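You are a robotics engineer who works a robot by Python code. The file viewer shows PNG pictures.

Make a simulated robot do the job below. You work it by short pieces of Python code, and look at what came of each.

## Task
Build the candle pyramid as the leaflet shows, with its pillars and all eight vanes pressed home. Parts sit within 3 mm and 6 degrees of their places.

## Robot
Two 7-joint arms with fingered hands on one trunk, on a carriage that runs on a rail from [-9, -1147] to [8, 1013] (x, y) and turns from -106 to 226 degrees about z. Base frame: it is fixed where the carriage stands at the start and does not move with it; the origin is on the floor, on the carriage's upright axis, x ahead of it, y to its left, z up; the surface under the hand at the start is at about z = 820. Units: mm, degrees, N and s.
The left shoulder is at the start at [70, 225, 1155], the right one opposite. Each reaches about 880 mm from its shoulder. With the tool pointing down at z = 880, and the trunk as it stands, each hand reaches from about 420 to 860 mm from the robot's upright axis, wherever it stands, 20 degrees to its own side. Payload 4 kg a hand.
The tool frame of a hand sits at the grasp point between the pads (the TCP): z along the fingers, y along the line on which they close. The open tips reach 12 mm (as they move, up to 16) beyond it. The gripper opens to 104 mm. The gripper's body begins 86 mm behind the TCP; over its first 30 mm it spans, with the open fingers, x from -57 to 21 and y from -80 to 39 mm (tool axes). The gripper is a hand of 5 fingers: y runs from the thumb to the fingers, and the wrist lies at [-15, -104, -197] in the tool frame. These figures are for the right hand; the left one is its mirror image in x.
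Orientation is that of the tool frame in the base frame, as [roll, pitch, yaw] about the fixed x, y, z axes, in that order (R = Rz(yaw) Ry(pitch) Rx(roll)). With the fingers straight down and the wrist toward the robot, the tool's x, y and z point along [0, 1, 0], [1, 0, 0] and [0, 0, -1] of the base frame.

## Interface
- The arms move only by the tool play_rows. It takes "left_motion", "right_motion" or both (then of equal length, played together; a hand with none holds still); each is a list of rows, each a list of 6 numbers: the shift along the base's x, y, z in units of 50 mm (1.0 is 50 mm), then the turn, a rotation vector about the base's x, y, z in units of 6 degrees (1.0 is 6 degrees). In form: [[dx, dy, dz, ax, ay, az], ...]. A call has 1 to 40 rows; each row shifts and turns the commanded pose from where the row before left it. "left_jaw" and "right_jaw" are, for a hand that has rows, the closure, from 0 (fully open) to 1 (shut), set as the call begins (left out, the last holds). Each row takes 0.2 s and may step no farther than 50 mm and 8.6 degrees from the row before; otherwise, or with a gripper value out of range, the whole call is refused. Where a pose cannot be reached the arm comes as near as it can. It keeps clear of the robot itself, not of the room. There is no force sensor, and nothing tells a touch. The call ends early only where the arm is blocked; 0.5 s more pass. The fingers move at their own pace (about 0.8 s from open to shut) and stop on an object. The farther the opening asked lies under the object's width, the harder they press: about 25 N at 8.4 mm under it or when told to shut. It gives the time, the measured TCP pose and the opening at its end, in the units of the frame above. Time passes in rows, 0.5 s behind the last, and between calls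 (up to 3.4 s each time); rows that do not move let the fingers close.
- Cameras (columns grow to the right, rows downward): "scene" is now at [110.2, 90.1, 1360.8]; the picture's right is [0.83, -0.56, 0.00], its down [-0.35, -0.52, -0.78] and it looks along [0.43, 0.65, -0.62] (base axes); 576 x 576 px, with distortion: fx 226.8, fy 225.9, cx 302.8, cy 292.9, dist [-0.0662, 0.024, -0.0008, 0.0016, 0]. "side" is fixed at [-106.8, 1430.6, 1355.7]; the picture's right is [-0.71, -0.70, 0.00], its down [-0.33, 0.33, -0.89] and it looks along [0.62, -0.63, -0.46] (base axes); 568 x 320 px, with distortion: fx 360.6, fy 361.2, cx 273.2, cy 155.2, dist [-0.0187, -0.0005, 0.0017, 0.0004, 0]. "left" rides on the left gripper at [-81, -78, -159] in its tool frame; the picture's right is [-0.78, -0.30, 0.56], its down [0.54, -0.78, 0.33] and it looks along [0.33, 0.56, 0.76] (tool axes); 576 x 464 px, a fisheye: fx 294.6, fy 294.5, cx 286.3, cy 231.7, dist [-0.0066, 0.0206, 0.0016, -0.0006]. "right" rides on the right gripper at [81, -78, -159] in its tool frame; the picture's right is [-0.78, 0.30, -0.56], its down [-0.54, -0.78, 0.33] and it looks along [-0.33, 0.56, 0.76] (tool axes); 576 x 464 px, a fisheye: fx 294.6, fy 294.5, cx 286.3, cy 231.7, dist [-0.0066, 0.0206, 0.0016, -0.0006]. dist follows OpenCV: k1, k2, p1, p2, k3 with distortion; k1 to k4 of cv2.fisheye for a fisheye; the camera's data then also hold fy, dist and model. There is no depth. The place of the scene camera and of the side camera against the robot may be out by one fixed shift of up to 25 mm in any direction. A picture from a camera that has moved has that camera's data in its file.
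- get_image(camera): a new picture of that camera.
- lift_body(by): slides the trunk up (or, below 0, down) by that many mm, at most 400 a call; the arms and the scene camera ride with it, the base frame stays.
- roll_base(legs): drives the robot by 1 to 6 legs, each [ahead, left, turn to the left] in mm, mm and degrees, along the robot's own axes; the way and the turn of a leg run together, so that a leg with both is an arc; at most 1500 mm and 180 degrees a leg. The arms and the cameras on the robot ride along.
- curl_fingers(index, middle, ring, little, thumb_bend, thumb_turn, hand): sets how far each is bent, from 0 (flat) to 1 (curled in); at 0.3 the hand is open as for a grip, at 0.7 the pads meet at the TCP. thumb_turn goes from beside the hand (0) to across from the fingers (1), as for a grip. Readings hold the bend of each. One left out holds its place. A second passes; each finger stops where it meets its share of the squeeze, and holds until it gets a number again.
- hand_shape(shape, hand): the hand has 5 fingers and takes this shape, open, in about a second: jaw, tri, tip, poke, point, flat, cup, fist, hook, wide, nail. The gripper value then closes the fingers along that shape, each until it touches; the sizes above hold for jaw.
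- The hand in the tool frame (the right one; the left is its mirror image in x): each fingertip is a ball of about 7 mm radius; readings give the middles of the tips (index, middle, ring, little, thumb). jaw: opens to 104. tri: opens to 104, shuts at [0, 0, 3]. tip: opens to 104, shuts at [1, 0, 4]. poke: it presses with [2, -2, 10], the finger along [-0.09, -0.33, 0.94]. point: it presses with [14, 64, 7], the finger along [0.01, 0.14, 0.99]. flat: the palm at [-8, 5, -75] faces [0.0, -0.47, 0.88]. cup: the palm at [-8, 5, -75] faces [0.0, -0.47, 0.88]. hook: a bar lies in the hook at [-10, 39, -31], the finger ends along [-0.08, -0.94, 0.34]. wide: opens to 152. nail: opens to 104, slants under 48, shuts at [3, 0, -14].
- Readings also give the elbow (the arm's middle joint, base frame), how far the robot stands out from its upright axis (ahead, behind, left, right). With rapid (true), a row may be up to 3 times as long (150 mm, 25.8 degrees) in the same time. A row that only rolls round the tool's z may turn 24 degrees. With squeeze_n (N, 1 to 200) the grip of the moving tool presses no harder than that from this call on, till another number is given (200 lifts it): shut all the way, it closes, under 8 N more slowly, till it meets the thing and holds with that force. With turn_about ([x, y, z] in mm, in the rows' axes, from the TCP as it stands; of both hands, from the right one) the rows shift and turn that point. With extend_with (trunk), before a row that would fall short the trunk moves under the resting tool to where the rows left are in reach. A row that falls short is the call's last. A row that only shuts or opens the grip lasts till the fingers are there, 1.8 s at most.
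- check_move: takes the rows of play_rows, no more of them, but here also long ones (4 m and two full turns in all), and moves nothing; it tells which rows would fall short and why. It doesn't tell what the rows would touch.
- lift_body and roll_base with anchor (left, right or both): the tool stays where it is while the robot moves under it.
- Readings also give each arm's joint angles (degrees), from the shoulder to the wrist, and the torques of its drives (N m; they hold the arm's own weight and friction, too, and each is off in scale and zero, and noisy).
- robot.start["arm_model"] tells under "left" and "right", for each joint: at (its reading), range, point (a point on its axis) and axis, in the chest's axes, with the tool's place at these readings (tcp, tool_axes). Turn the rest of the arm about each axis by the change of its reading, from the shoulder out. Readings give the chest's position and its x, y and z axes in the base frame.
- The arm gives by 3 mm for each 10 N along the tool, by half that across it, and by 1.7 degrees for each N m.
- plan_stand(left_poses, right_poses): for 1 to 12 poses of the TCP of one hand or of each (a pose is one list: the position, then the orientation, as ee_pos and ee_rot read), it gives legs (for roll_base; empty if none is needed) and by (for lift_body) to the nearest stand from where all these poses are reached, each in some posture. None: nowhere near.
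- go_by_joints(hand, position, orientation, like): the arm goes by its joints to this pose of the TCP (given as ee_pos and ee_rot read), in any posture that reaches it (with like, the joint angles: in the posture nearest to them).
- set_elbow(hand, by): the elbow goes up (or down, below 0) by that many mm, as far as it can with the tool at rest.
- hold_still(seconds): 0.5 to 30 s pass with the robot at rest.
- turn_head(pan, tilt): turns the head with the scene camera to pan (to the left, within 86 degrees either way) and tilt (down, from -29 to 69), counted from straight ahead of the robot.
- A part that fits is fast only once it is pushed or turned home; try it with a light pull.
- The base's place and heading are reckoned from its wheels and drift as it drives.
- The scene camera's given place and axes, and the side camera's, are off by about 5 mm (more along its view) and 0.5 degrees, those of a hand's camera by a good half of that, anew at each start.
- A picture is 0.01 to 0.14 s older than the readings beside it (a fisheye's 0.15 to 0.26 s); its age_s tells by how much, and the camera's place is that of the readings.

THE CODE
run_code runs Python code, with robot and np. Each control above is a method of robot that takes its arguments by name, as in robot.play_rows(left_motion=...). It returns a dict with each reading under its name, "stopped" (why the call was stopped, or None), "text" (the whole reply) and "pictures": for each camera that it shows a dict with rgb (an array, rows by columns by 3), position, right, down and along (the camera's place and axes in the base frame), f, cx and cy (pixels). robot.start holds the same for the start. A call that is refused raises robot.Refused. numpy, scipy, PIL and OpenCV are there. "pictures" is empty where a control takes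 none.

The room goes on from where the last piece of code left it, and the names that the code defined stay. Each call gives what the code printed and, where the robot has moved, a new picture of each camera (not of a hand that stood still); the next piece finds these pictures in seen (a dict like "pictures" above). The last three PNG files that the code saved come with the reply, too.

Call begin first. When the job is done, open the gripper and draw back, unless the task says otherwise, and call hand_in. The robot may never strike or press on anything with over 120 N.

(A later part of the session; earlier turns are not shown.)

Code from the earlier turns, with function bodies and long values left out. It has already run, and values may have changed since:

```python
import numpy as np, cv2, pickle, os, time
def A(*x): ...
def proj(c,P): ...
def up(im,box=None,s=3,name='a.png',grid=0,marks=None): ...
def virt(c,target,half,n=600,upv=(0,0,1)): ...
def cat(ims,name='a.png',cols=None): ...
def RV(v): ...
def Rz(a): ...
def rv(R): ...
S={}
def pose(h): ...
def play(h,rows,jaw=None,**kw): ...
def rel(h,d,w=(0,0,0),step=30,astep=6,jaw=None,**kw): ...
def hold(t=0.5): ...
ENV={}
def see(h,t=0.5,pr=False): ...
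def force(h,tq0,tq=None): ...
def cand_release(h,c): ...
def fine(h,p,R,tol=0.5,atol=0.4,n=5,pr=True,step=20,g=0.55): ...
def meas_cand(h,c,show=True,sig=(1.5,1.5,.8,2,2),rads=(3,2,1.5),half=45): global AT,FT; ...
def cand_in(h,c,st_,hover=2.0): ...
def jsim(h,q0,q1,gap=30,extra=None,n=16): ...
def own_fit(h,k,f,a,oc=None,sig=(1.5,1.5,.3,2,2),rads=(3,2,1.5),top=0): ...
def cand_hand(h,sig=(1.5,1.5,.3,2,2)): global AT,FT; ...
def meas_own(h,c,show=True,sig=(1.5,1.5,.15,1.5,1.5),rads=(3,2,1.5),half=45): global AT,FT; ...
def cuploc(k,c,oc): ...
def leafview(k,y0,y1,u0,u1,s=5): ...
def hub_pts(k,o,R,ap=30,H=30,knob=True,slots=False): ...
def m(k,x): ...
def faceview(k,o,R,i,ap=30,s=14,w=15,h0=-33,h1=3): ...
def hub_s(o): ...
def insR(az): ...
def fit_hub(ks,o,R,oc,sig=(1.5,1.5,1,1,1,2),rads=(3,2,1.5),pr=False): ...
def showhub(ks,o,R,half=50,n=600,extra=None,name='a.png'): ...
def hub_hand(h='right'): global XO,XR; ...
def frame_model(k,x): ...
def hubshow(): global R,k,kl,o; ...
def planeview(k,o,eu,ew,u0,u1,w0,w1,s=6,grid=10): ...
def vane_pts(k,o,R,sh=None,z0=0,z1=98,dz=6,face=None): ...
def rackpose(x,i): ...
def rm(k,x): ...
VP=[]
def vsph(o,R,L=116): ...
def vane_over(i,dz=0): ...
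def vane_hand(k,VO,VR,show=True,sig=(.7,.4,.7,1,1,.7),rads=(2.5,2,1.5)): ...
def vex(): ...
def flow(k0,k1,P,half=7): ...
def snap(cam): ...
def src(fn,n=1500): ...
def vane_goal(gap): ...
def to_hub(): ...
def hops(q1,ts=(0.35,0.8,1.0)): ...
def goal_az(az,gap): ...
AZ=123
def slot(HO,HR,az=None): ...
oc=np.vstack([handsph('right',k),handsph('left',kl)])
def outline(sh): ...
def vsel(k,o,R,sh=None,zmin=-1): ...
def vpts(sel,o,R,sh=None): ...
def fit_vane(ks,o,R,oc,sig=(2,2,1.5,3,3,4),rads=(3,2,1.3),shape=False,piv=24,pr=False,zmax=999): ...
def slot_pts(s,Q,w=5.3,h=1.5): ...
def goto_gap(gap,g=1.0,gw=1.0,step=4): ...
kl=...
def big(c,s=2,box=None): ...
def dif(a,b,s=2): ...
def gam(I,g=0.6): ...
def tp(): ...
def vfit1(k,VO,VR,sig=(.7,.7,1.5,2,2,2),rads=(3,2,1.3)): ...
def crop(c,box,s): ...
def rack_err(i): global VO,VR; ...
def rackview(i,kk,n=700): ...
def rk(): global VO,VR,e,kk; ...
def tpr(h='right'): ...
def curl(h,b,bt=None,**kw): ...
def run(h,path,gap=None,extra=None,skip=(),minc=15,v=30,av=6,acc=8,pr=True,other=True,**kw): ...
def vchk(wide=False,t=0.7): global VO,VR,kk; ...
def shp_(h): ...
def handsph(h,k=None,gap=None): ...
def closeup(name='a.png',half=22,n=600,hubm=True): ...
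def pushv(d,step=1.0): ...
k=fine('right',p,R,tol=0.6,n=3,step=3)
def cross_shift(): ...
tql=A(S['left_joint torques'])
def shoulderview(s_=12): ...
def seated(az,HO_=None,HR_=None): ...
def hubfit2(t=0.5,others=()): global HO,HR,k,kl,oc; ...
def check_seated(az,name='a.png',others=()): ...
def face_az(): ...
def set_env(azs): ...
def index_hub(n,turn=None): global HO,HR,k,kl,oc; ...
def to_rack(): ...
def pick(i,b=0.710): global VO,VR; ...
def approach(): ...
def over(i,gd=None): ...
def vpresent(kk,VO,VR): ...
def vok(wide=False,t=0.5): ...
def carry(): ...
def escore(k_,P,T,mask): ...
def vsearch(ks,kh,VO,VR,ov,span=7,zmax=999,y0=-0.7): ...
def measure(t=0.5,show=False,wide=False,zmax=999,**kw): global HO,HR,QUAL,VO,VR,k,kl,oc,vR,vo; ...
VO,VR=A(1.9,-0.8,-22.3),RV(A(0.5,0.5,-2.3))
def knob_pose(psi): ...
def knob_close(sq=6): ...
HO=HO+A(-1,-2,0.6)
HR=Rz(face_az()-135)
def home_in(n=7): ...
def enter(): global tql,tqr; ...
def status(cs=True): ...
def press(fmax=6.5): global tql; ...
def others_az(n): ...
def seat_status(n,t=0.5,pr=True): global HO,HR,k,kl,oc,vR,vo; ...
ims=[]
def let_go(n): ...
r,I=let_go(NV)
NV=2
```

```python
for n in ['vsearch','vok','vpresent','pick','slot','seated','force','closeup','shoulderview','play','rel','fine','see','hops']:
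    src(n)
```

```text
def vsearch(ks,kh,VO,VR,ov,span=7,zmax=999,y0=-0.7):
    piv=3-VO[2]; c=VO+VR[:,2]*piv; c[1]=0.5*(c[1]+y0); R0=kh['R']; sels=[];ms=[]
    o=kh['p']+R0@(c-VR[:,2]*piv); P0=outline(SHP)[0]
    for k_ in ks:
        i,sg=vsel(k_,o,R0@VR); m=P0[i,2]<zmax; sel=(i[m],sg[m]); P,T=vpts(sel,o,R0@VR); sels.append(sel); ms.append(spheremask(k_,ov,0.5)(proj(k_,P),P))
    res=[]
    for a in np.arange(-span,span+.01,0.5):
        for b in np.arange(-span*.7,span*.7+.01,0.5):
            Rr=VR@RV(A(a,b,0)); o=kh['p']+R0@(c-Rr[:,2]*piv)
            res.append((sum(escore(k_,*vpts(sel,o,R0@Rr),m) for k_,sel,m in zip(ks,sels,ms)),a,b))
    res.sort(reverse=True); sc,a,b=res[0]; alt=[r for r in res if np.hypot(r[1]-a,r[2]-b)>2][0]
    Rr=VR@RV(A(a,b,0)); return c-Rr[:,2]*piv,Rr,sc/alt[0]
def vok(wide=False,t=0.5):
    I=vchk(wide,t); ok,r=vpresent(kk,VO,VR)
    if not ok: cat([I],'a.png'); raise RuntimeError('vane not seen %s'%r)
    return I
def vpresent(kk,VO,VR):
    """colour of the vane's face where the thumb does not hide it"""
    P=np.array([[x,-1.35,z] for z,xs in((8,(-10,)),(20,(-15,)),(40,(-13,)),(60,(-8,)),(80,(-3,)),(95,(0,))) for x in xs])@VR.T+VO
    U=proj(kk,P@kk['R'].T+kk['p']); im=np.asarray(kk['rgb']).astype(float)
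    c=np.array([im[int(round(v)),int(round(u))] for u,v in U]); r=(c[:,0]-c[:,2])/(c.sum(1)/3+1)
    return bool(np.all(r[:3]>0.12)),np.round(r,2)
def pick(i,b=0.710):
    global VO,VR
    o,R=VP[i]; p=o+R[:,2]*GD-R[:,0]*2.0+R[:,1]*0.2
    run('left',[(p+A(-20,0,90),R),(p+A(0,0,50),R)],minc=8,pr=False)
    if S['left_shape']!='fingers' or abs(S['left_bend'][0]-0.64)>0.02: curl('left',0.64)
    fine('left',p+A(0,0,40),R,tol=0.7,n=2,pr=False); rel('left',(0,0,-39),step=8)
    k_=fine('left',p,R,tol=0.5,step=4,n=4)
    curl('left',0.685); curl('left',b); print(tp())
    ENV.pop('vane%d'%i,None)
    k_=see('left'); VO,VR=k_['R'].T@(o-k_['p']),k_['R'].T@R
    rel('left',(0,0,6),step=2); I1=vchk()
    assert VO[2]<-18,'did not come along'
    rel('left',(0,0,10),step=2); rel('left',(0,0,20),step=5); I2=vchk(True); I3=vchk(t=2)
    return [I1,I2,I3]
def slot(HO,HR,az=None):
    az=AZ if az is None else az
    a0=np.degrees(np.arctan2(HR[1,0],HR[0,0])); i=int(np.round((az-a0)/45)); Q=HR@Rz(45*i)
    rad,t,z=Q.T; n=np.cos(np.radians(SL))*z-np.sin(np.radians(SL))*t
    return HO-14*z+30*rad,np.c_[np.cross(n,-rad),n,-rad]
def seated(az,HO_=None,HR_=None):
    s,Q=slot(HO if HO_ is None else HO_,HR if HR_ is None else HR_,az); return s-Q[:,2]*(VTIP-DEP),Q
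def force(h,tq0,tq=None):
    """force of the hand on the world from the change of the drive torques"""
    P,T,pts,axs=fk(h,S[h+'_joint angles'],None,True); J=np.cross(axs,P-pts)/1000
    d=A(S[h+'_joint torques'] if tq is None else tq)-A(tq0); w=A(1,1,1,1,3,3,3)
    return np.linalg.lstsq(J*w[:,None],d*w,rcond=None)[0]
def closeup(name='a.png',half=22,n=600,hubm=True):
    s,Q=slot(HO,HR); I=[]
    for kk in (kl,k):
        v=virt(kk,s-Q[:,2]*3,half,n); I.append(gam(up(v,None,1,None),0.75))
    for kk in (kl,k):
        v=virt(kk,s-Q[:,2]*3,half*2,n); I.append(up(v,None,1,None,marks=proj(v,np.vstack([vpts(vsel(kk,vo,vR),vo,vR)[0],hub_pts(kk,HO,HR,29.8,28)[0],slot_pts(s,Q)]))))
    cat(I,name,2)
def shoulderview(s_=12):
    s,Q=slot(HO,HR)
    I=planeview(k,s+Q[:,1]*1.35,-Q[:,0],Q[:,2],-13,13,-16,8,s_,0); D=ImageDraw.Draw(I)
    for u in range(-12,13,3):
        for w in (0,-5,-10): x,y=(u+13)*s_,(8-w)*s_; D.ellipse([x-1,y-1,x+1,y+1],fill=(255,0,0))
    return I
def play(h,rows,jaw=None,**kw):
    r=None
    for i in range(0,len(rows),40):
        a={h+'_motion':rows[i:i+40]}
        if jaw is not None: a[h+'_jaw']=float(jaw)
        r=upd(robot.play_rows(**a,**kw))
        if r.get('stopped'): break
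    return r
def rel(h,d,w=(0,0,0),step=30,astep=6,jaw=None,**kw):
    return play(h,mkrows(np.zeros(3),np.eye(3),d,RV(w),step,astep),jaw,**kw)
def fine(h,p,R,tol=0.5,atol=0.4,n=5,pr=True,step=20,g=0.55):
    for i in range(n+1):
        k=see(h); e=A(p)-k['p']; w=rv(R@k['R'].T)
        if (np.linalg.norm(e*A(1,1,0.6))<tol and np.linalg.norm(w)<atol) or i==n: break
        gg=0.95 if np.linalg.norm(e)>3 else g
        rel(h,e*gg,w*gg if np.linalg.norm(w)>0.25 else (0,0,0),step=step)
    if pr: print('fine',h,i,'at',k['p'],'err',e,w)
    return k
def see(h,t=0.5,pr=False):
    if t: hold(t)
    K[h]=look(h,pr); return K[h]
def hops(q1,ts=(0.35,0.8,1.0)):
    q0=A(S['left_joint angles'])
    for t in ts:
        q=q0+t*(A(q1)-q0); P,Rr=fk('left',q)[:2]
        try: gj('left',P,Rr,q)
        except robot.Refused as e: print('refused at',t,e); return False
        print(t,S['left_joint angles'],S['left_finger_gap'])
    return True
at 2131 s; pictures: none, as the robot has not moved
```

```python
def index_hub(n,turn=None):
    """n vanes are seated; turn the hub clockwise so that the next free slot faces AZ"""
    global HO,HR,kl,k,oc
    turn=face_az()-AZ+45 if turn is None else turn
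    play('right',[[0]*6],None,squeeze_n=4); curl('right',0.58); k_=see('right')
    p,R=knob_pose(5+turn); rel('right',p-k_['p'],rv(R@k_['R'].T),astep=5); fine('right',p,R,tol=0.7,n=2,step=3,pr=False)
    knob_close(6)
    rel('right',(0,0,0),(0,0,-turn),astep=2.5)
    p,R=knob_pose(5); fine('right',p,R,tol=0.7,atol=1,n=2,step=3,pr=False)
    HR=Rz(-turn)@Rz(np.degrees(np.arctan2(HR[1,0],HR[0,0])))
    oth=[AZ-45*(j+1) for j in range(n)]
    kl=see('left',0.5); k=see('right',0); oc=np.vstack([handsph('right',k),handsph('left',kl)])
    for rads in ((5,4,3),(3,2,1.5)):
        ov=np.vstack([oc]+[vsph(*seated(a),104)+A(0,0,0,1) for a in oth])
        HO,HR=fit_hub([k,kl],HO,HR,ov,sig=(1.5,1.5,1,2,2,5),rads=rads)
    print('hub',np.round(HO,1),np.round(rv(HR@Rz(-np.degrees(np.arctan2(HR[1,0],HR[0,0])))),1),'face',round(face_az(),1),tpr())
    set_env(oth)
    return [up(v,None,1,None,marks=proj(v,np.vstack([hub_pts(kk,HO,HR,29.8,28)[0]]+[vpts(vsel(kk,*seated(a)),*seated(a))[0] for a in oth]))) for kk in (kl,k) for v in [virt(kk,HO-A(0,0,14),120,800)]]
s,Q=slot(HO,HR); p,R=pose('left'); print((s-p)@Q[:,2], face_az())
rel('left',-Q[:,2]*25,step=10)
p,R=pose('left'); print((s-p)@Q[:,2])
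cat(index_hub(2),'a.png')
```

```text
138.0343770853039 128.8417291668764
161.8385202756638
hub [ 479.4  544.4 1045.9] [-1.   1.6  0. ] face 128.3  16.1 | [  6.6  16.9   4.6 -11.3  15.7   4.4  -0.8 -12.4   3.4] | dy 28.7 mid 1.9[0.62, 0.63, 0.95, 0.96, 0.67, 1.0]fingers
at 2148 s; pictures: scene, left, side, a.png
```

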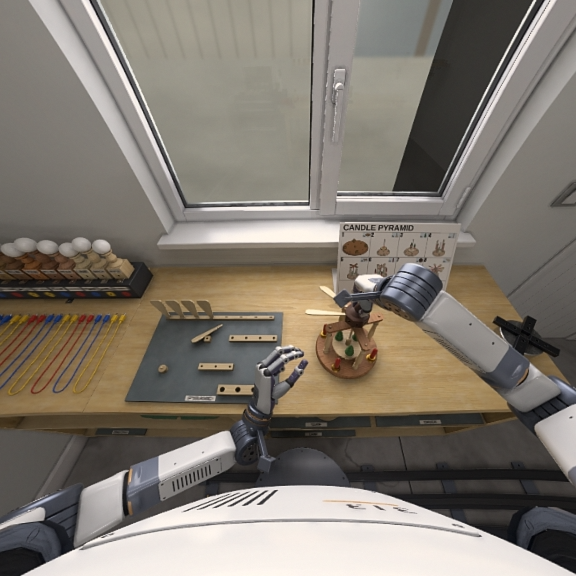

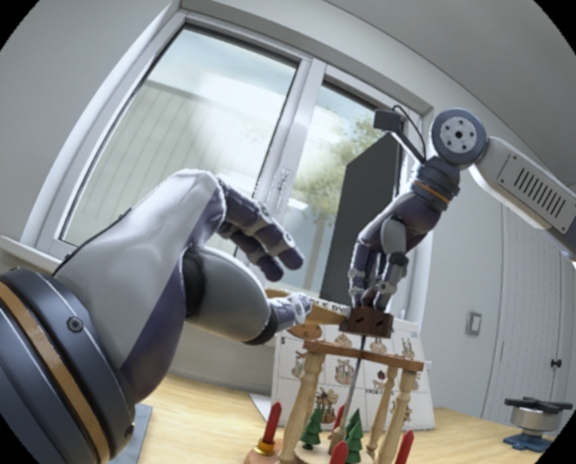

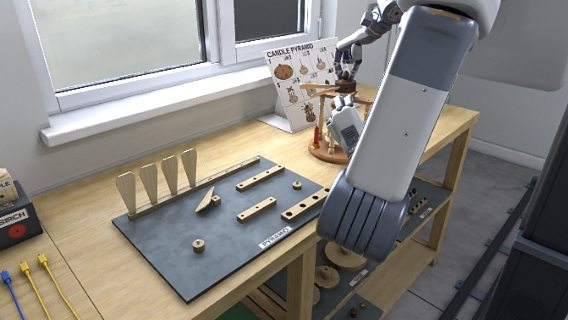

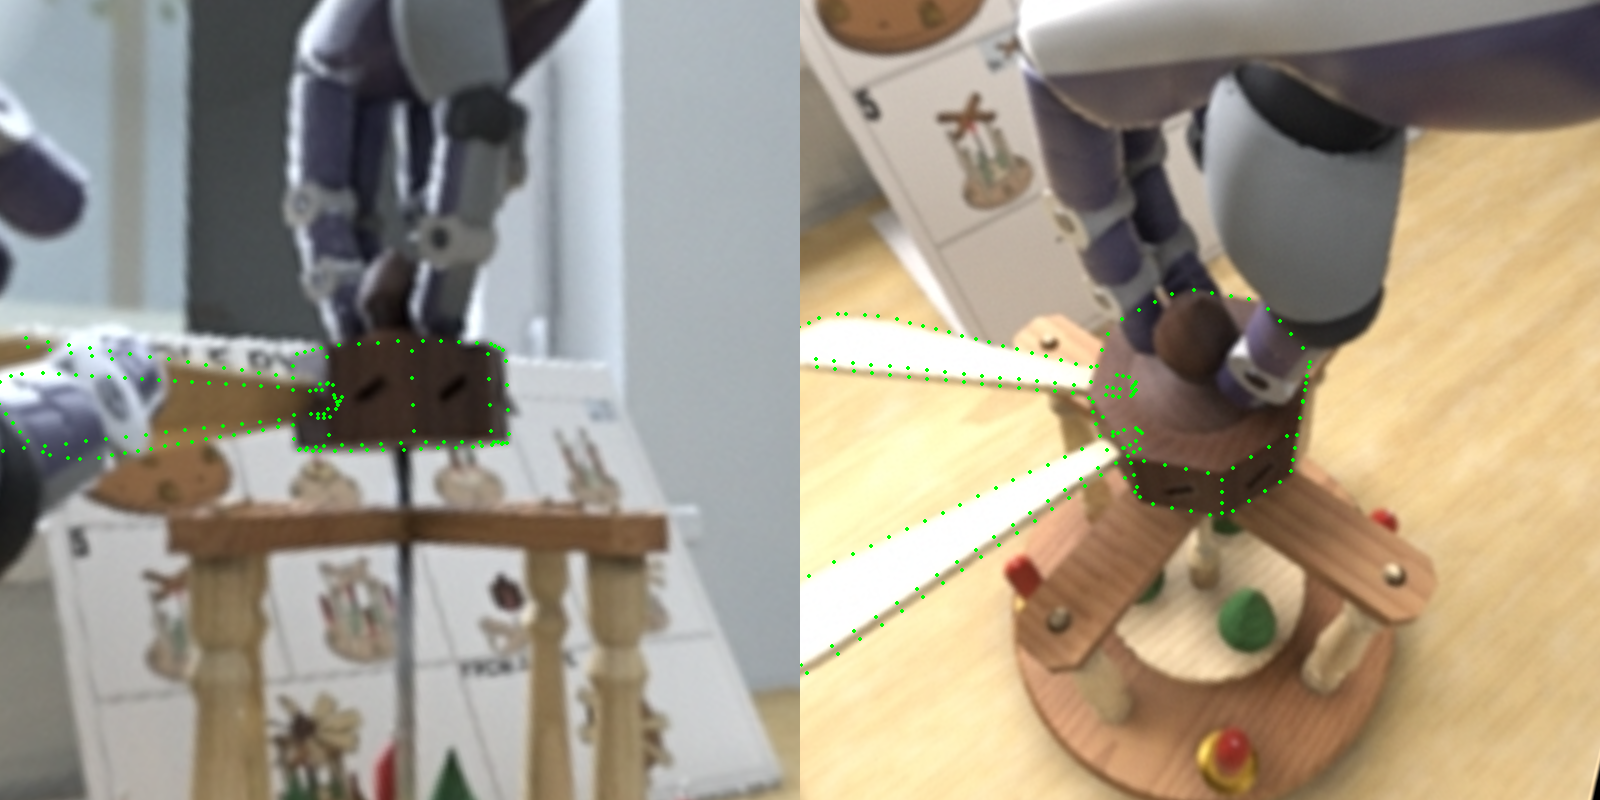

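```python
src('cross_shift'); print(cross_shift()); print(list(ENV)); 
to_rack()
print(pose('left'))
```

```text
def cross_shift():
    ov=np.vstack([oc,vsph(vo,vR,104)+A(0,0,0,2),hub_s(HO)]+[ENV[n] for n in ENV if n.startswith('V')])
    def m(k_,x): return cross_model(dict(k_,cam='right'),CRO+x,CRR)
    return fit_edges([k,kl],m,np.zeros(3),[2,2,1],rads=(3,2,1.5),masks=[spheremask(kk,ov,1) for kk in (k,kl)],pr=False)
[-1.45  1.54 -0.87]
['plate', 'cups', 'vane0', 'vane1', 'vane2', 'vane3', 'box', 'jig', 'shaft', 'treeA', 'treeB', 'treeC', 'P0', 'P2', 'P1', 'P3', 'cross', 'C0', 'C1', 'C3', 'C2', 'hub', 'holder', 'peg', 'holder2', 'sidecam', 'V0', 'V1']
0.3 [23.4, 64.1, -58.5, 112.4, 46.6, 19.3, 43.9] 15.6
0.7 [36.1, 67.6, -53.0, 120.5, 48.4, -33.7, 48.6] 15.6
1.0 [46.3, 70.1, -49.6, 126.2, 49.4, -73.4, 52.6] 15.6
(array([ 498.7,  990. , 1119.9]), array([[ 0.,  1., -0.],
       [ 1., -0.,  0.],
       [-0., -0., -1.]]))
at 2155 s; pictures: scene, left, side
```

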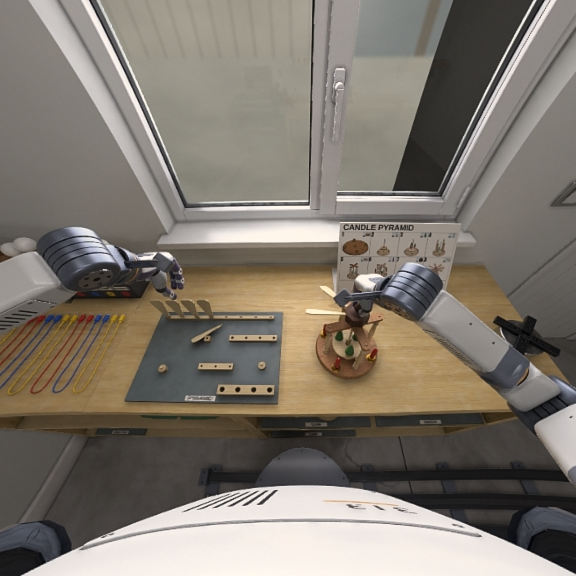

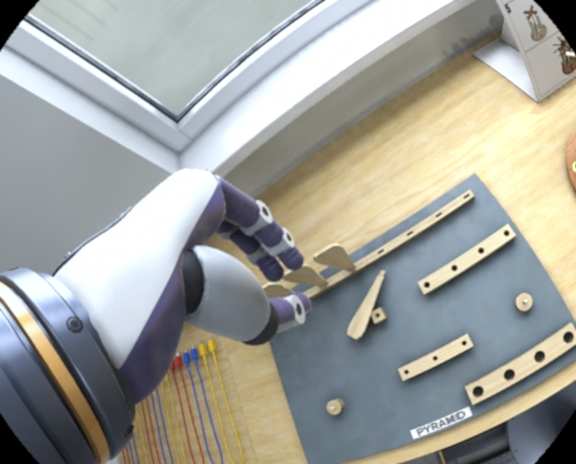

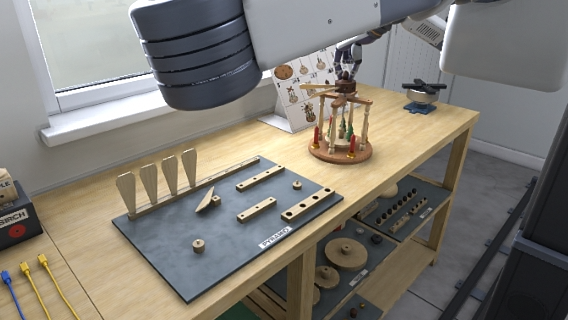

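```python
def pick(i):
    global VO,VR
    if S['left_shape']!='fingers' or abs(S['left_bend'][0]-0.64)>0.025: play('left',[[0]*6],None,squeeze_n=3); curl('left',0.64)
    k_,p,R=over(i); o,R=VP[i]
    play('left',[[0]*6],None,squeeze_n=3); curl('left',0.685); curl('left',0.715); print(tp())
    ENV.pop('vane%d'%i,None)
    k_=see('left'); VO,VR=k_['R'].T@(o-k_['p']),k_['R'].T@R
    rel('left',(0,0,5),step=2); I1=vok(); 
    assert VO[2]<-18,'did not come along'
    rel('left',(0,0,12),step=2); I2=vok(); rel('left',(0,0,20),step=5); I3=vok(True)
    print(tp())
    return [I1,I2,I3]
cat(pick(3),'a.png')
```

```text
fine left 3 at [ 600.41 1014.81  924.41] err [-0.05 -0.36  0.46] [-0.06 -0.15  0.02]
  1.7 | [-5.6  6.8  3.  11.7  5.9  2.9  0.5 -8.2  3.6] | dy 14.5 mid -0.9
      1.3 | [-6.8  6.8  4.  11.7  5.9  2.9 -0.3 -8.7  2.9] | dy 15.0 mid -1.2 [  2.5  -0.1 -21.8] [ 1.  -1.1 -1.3] [ 0.2 -2.  91.4]
      1.3 | [-6.8  6.8  4.  11.7  5.9  2.9 -0.3 -8.7  2.9] | dy 15.0 mid -1.2 [  3.1  -0.4 -22.2] [ 0.6 -1.8 -2.4] [-0.4 -1.5 91. ]
      1.3 | [-6.8  6.8  4.  11.7  5.9  2.9 -0.3 -8.7  2.9] | dy 15.0 mid -1.2 [  2.4  -1.  -23.1] [-1.2  0.5 -3.7] [ 3.5  1.2 90.1]
  1.3 | [-6.8  6.8  4.  11.7  5.9  2.9 -0.3 -8.7  2.9] | dy 15.0 mid -1.2
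at 2172 s; pictures: scene, left, side, a.png
```

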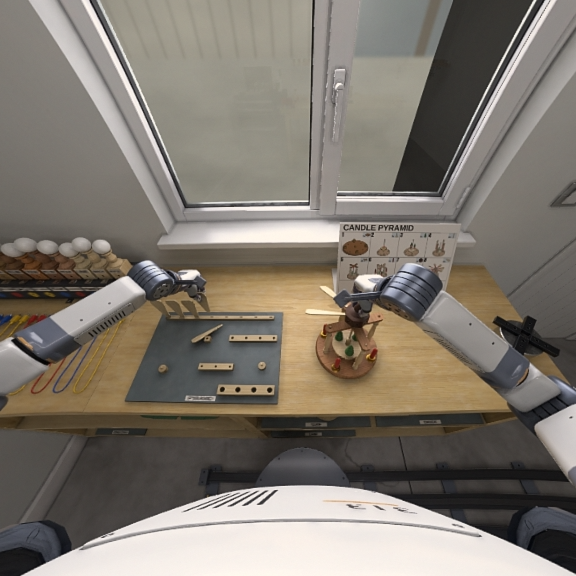

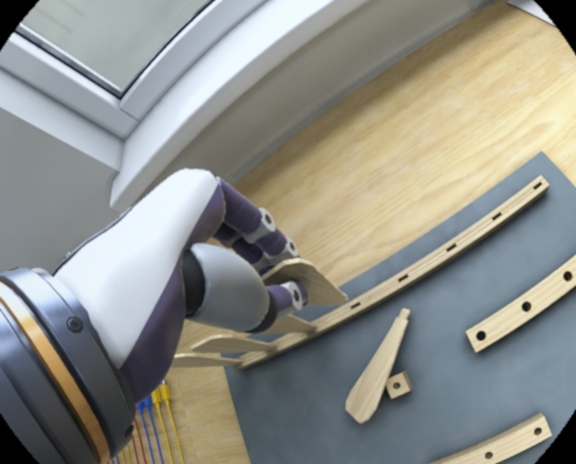

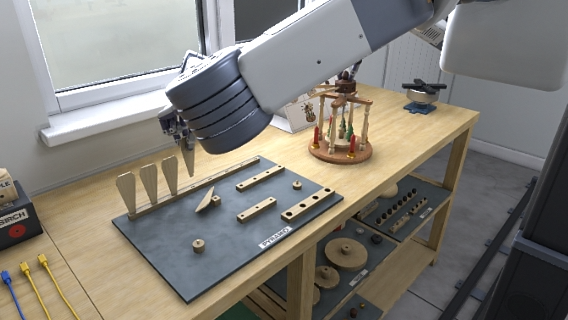

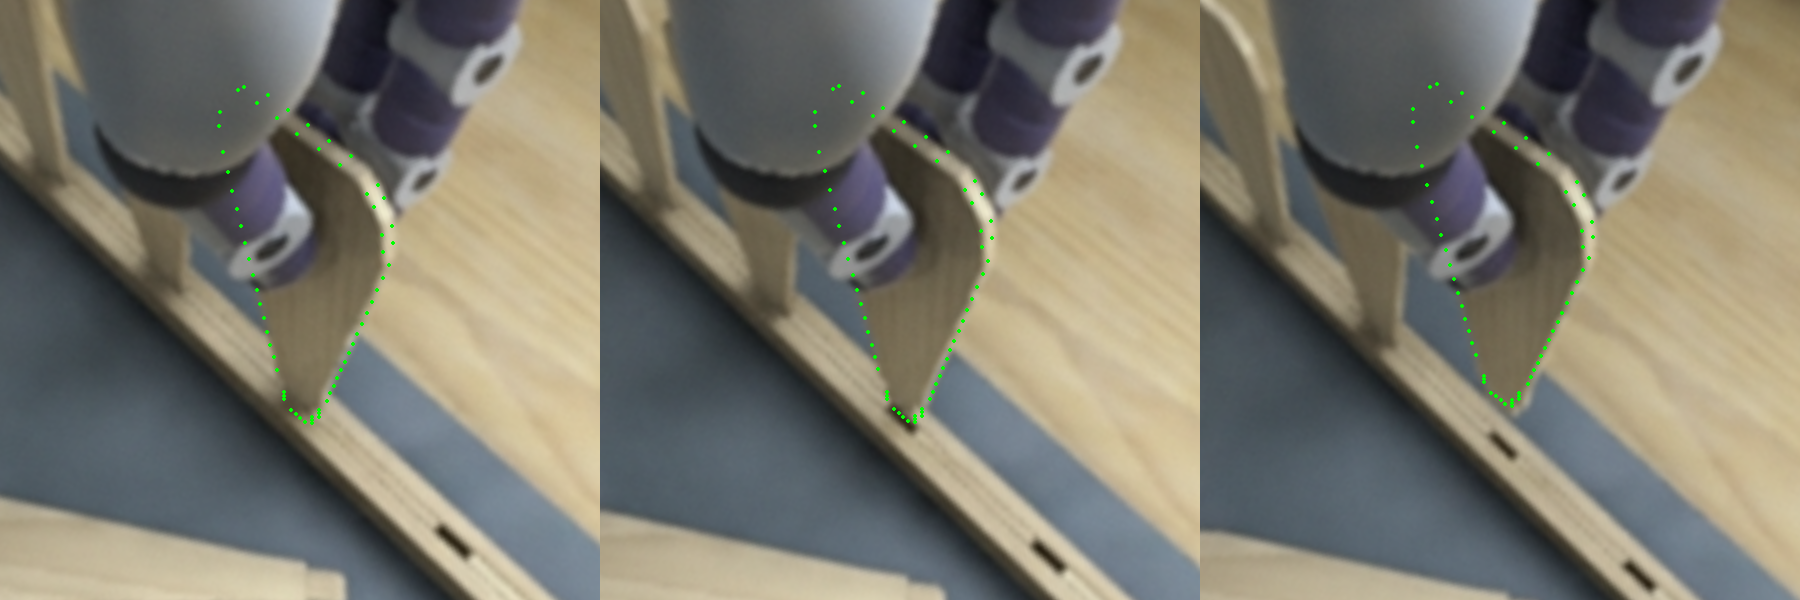

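```python
VO=A(2.3,-0.8,-22); VR=RV(A(0.5,-1,-2))
carry()
print(VO,rv(VR))
VO=A(2.3,-0.8,-22); VR=RV(A(0.5,-1,-2))
measure(wide=True); measure(0); closeup()
```

```text
1.3 | [-6.8  6.8  4.  11.7  5.9  2.9 -0.3 -8.7  2.9] | dy 15.0 mid -1.2 [  2.3  -1.2 -23.4] [-1.1  0.3 -3.2] [ 3.   0.9 89.7]
      1.3 | [-6.8  6.8  4.  11.7  5.9  2.9 -0.3 -8.7  2.9] | dy 15.0 mid -1.2 [  2.3  -1.4 -23.8] [-1.6  0.5 -3.5] [ 3.4  1.8 89.4]
      1.3 | [-6.8  6.8  4.  11.7  5.9  2.9 -0.3 -8.7  2.9] | dy 15.0 mid -1.2 [  2.2  -1.3 -23.8] [-1.2  0.7 -3.8] [ 3.6  1.  89.4]
0.25 [37.6, 67.5, -52.3, 121.0, 49.0, -40.2, 48.3] 1.3
0.45 [33.8, 66.4, -58.2, 116.9, 50.3, -12.7, 44.5] 1.2
0.75 [27.9, 64.8, -66.7, 111.2, 50.6, 27.8, 40.2] 1.2
      1.2 | [-6.8  6.8  4.  11.7  5.9  2.9 -0.3 -8.7  2.9] | dy 15.0 mid -1.2 [  1.9  -0.9 -24.1] [-0.3  0.3 -3.6] [ 2.5 -0.3 89.1]
      1.2 | [-6.8  6.8  4.  11.7  5.9  2.9 -0.3 -8.7  2.9] | dy 15.0 mid -1.2 [  3.3  -0.9 -23. ] [ 0.4 -1.8 -5.1] [-0.3 -1.6 90.1]
[  3.3   -0.89 -23.04] [ 0.45 -1.79 -5.07]
tip-slot [ -0.8   -0.32 -18.44] ang [-0.5  2.   2.9] q 1.11 | hand [  1.2  -0.8 -22.9] [ 0.5 -0.1 -2.8] | hub [ 479.8  544.8 1045.9] [2.2 1.6] 127.5
tip-slot [ -0.86  -0.39 -18.53] ang [-0.6  2.2  3. ] q 1.08 | hand [  1.2  -1.  -23. ] [ 0.5 -0.1 -2.7] | hub [ 479.7  544.9 1045.8] [2.2 1.6] 127.4
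at 2194 s; pictures: scene, left, side, b.png, a.png
```

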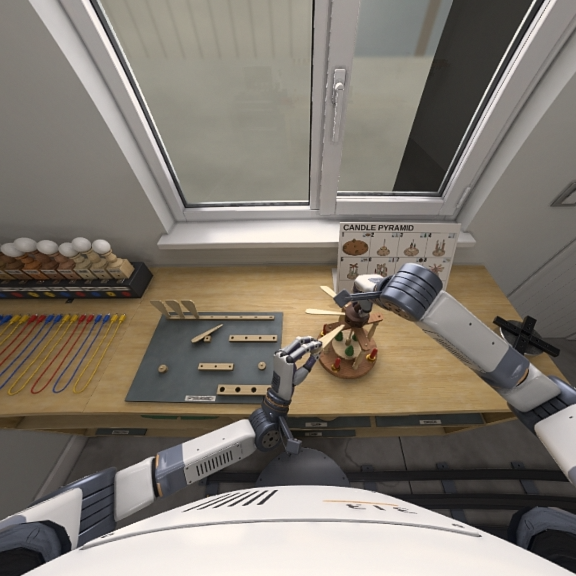

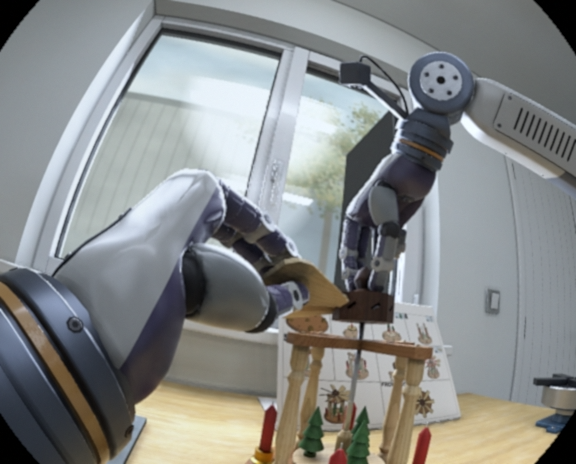

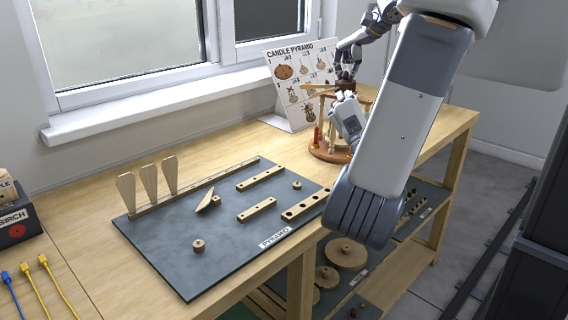

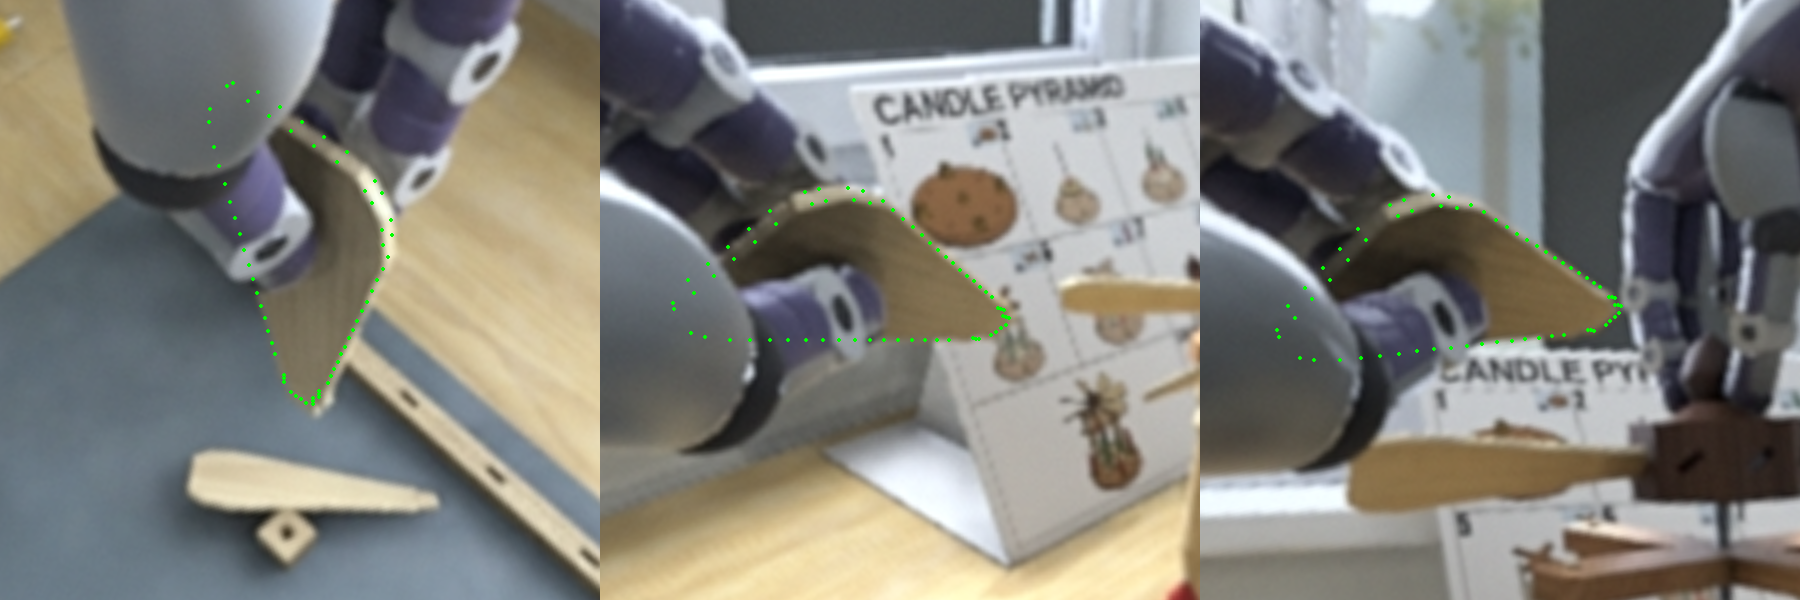

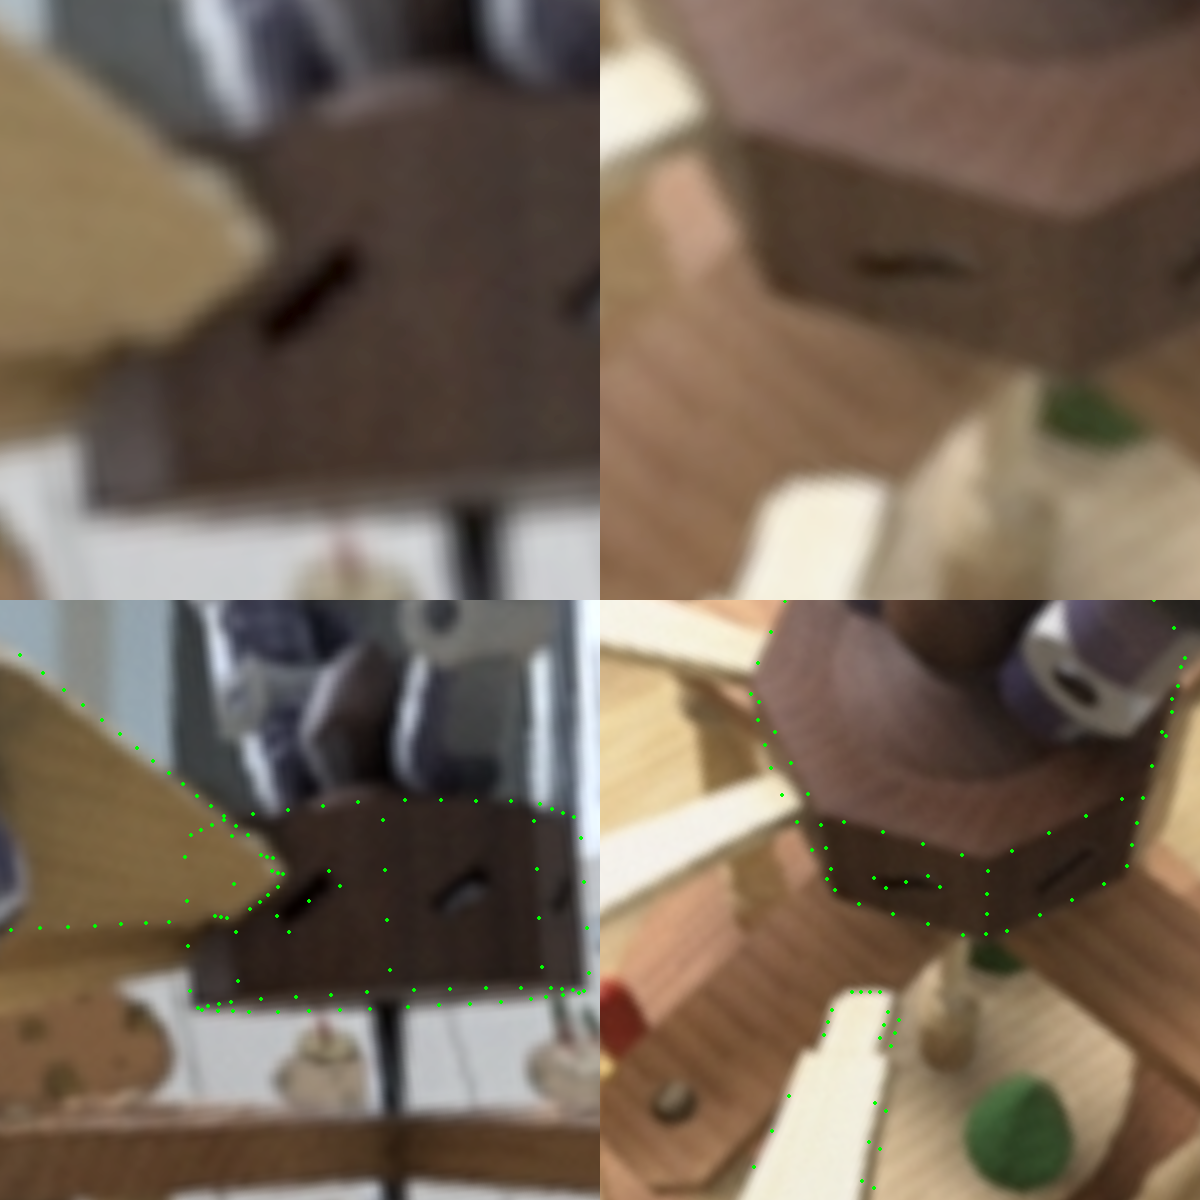

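```python
goto_gap(12); measure(); goto_gap(6,0.8,0.5); measure()
print(home_in()); closeup()
```

```text
tip-slot [ -0.69   0.75 -11.76] ang [ 0.5 -0.2  0.1] q 1.10 | hand [  1.1  -0.7 -22.8] [ 0.6 -0.  -3. ] | hub [ 479.6  544.8 1045.9] [2.1 1.7] 127.9
tip-slot [ 0.44 -0.01 -5.44] ang [ 0.3 -0.4  0.3] q 1.13 | hand [  1.2  -0.4 -22.2] [ 0.7  0.1 -2.9] | hub [ 479.5  544.9 1046. ] [2.4 1.5] 127.9
tip-slot [ 0.18  0.21 -4.22] ang [-0.  -0.6  0.3] q 1.15 | hand [  1.5  -0.6 -22.7] [ 0.5 -0.1 -2.9] | hub [ 479.6  544.8 1045.9] [2.4 1.4] 127.9
tip-slot [ 0.14  0.25 -4.28] ang [ 0.1 -0.5  0.4] q 1.10 | hand [  1.5  -0.6 -22.6] [ 0.5 -0.1 -2.9] | hub [ 479.6  544.8 1045.8] [2.4 1.5] 127.9
tip-slot [-0.14  0.19 -3.08] ang [0.4 0.1 0.4] q 1.12 | hand [  0.9  -0.7 -22.5] [ 0.7  0.1 -2.8] | hub [ 479.8  544.8 1045.8] [2.1 1.8] 127.5
True
at 2199 s; pictures: scene, left, side, a.png
```

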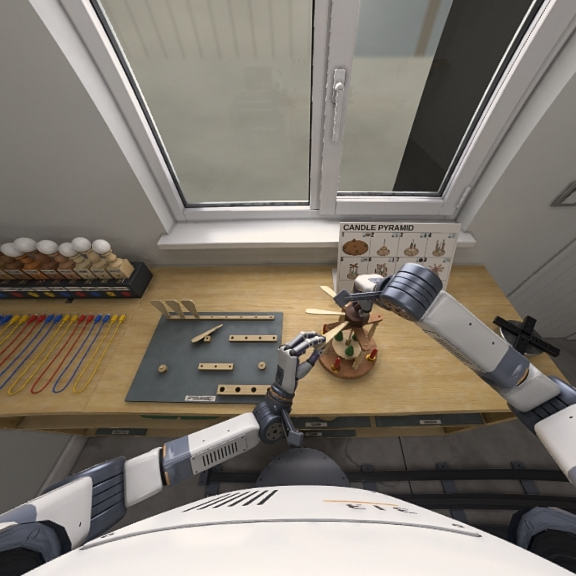

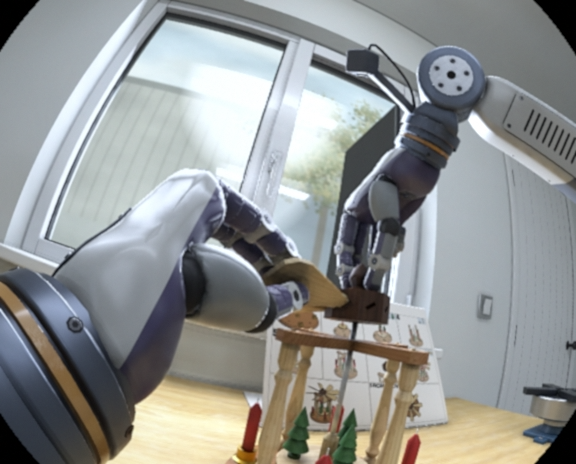

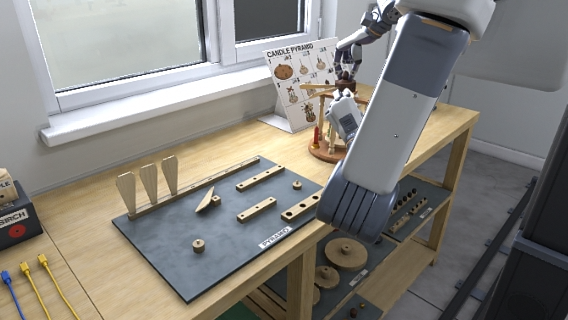

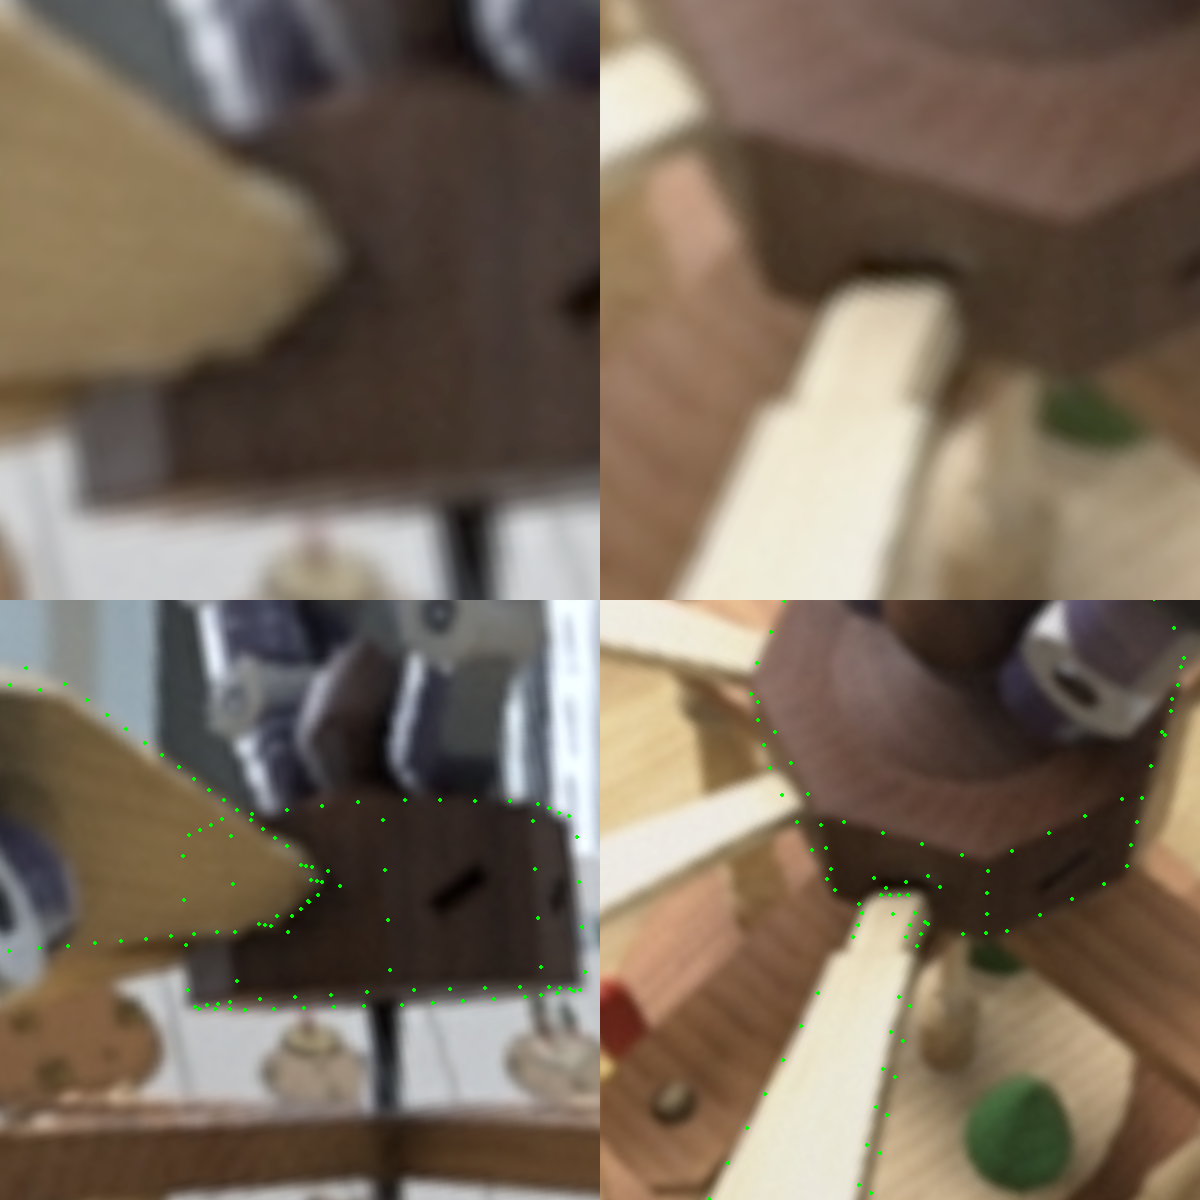

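```python
e,w,dz=enter(); print(dz)
I=[shoulderview()]
if e[2]>1.5 and dz>-2:
    pushv(8.6-e[2],1.5); e,w,f=status(False); I.append(shoulderview())
cat(I,'b.png'); closeup()
```

```text
tip-slot [0.37 0.48 3.28] ang [0.6 0.  0.4] q 1.10 | hand [  1.2  -0.5 -22.8] [ 1.1 -0.2 -2.8] | hub [ 479.7  544.9 1045.9] [2.3 1.7] 127.8
-0.32516194177241076
tip-slot [0.22 0.02 7.72] ang [-0.   0.2  0.5] q 1.08 | hand [  1.1  -0.9 -23. ] [ 0.6 -0.1 -2.7] | hub [ 479.7  544.9 1046. ] [2.3 1.6] 127.6
      FL [-0.3  0.1  0.1] cross  dy 15.0
at 2203 s; pictures: scene, left, side, b.png, a.png
```

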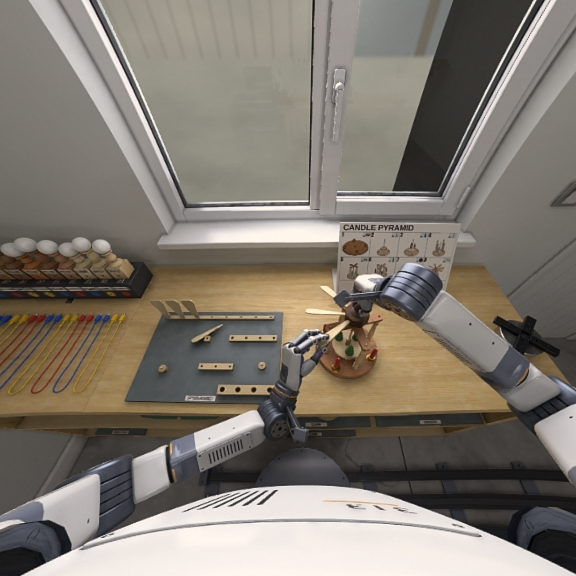

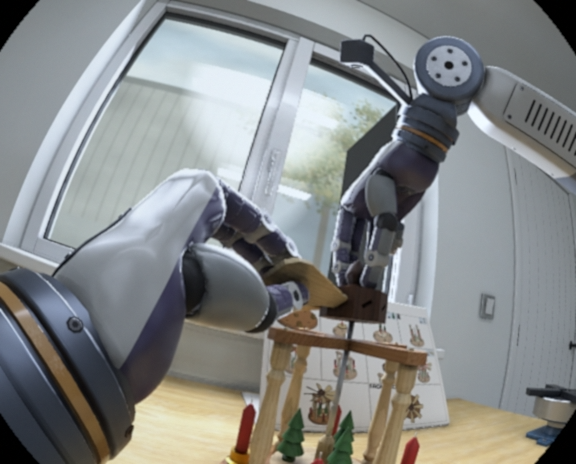

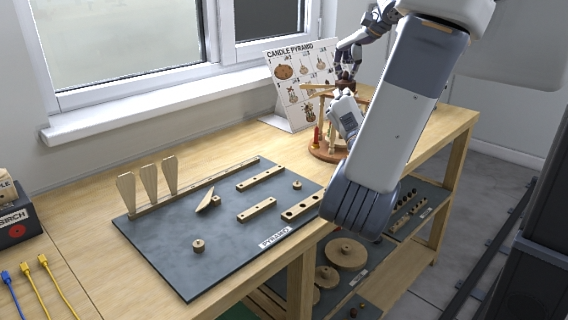

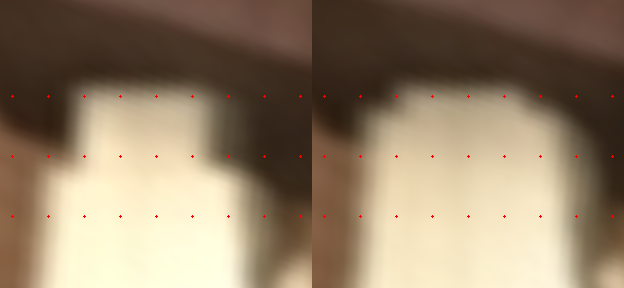

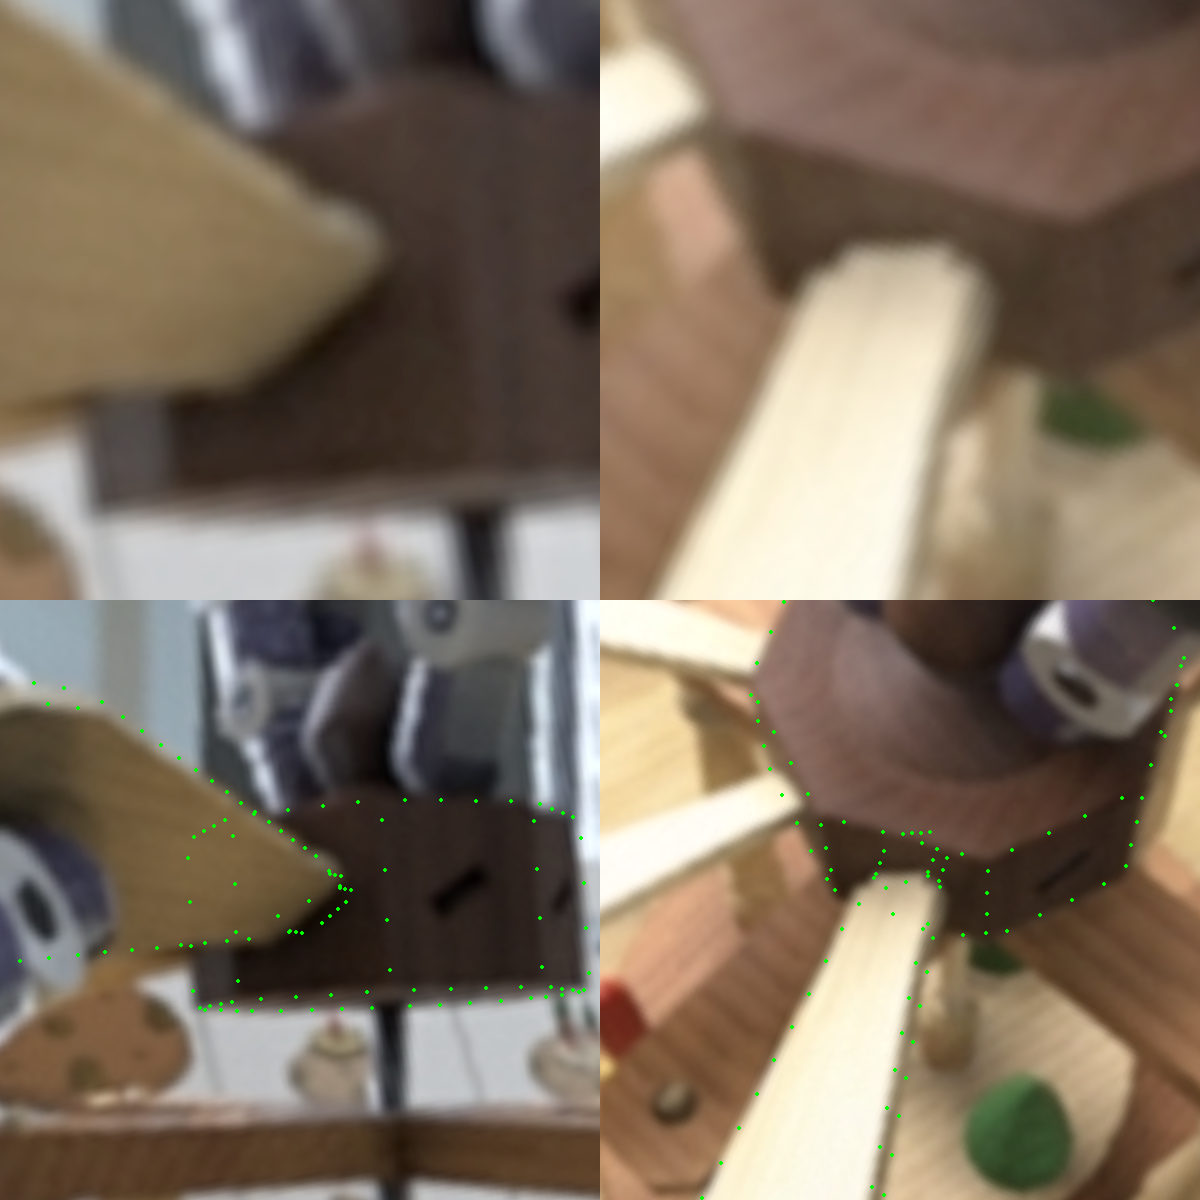

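```python
def press2(n,fmax=6.5):
    global tql
    play('right',[[0]*6],None,squeeze_n=12); curl('right',0.67)
    play('left',[[0]*6],None,squeeze_n=12); curl('left',0.712)
    hold(0.5); tql=A(S['left_joint torques']); off,w,f,z0=seat_status(n); m=0; fs=[]
    for i in range(8):
        pushv(1.5); m+=1; off,w,f,z=seat_status(n); fs.append(f)
        if f>fmax or z<z0-5: break
    ims=[shoulderview()]
    print('unload'); pushv(-1.5*(m-1)+0.3,1.5); off,w,f,z1=seat_status(n)
    for i in range(5):
        pushv(-1.3); off,w,f,z=seat_status(n)
        if f<-2.5 or z>z1+2.5 or off[2]<-1.5: break
    ims.append(shoulderview()); print('max push %.1f, pull %.1f, off %.1f'%(max(fs),f,off[2]),tp()); cat(ims,'b.png')
    return off[2]>-1.0
print(press2(NV))
```

```text
shoulder [-0.6 -0.4  1.1] ang [ 0.3 -0.2 -0.6] in hand z -21.5 F -0.5 | hub [ 478.9  545.  1046. ] [2.5 1.4] 124.8
shoulder [-0.3 -0.2  1.6] ang [-0.1  0.5 -2. ] in hand z -20.8 F 2.4 | hub [ 479.5  544.9 1045.9] [2.6 1.2] 123.8
shoulder [-0.4  0.   1.5] ang [-0.2  0.6 -2. ] in hand z -22.1 F 3.8 | hub [ 479.7  544.7 1046. ] [2.7 1.3] 123.8
shoulder [-0.3  0.4  0.2] ang [-0.3  0.1  0.5] in hand z -25.4 F 3.4 | hub [ 478.4  544.1 1045.7] [2.2 2.3] 126.2
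shoulder [-0.2  0.7  0.9] ang [-0.  -0.4 -0.3] in hand z -24.9 F 3.0 | hub [ 479.1  544.4 1046. ] [2.2 2.4] 127.2
shoulder [ 0.2  0.2 -0.1] ang [ 0.7 -0.2  0.3] in hand z -26.6 F 5.5 | hub [ 479.7  543.8 1046.2] [2.8 2.5] 127.7
unload
shoulder [ 0.   0.4 -0.1] ang [ 0.2 -0.6  0.4] in hand z -25.2 F -1.8 | hub [ 478.6  545.  1045.9] [2.3 2.3] 127.9
shoulder [-0.   0.8  1.3] ang [ 0.1 -0.5 -0.5] in hand z -23.1 F -4.0 | hub [ 478.5  545.1 1045.7] [2.  2.5] 127.6
max push 5.5, pull -4.0, off 1.3   0.4 | [-6.   7.1  5.1 11.2  5.5  3.5  0.4 -7.1  2.6] | dy 13.4 mid -0.4
True
at 2217 s; pictures: scene, side, b.png
```

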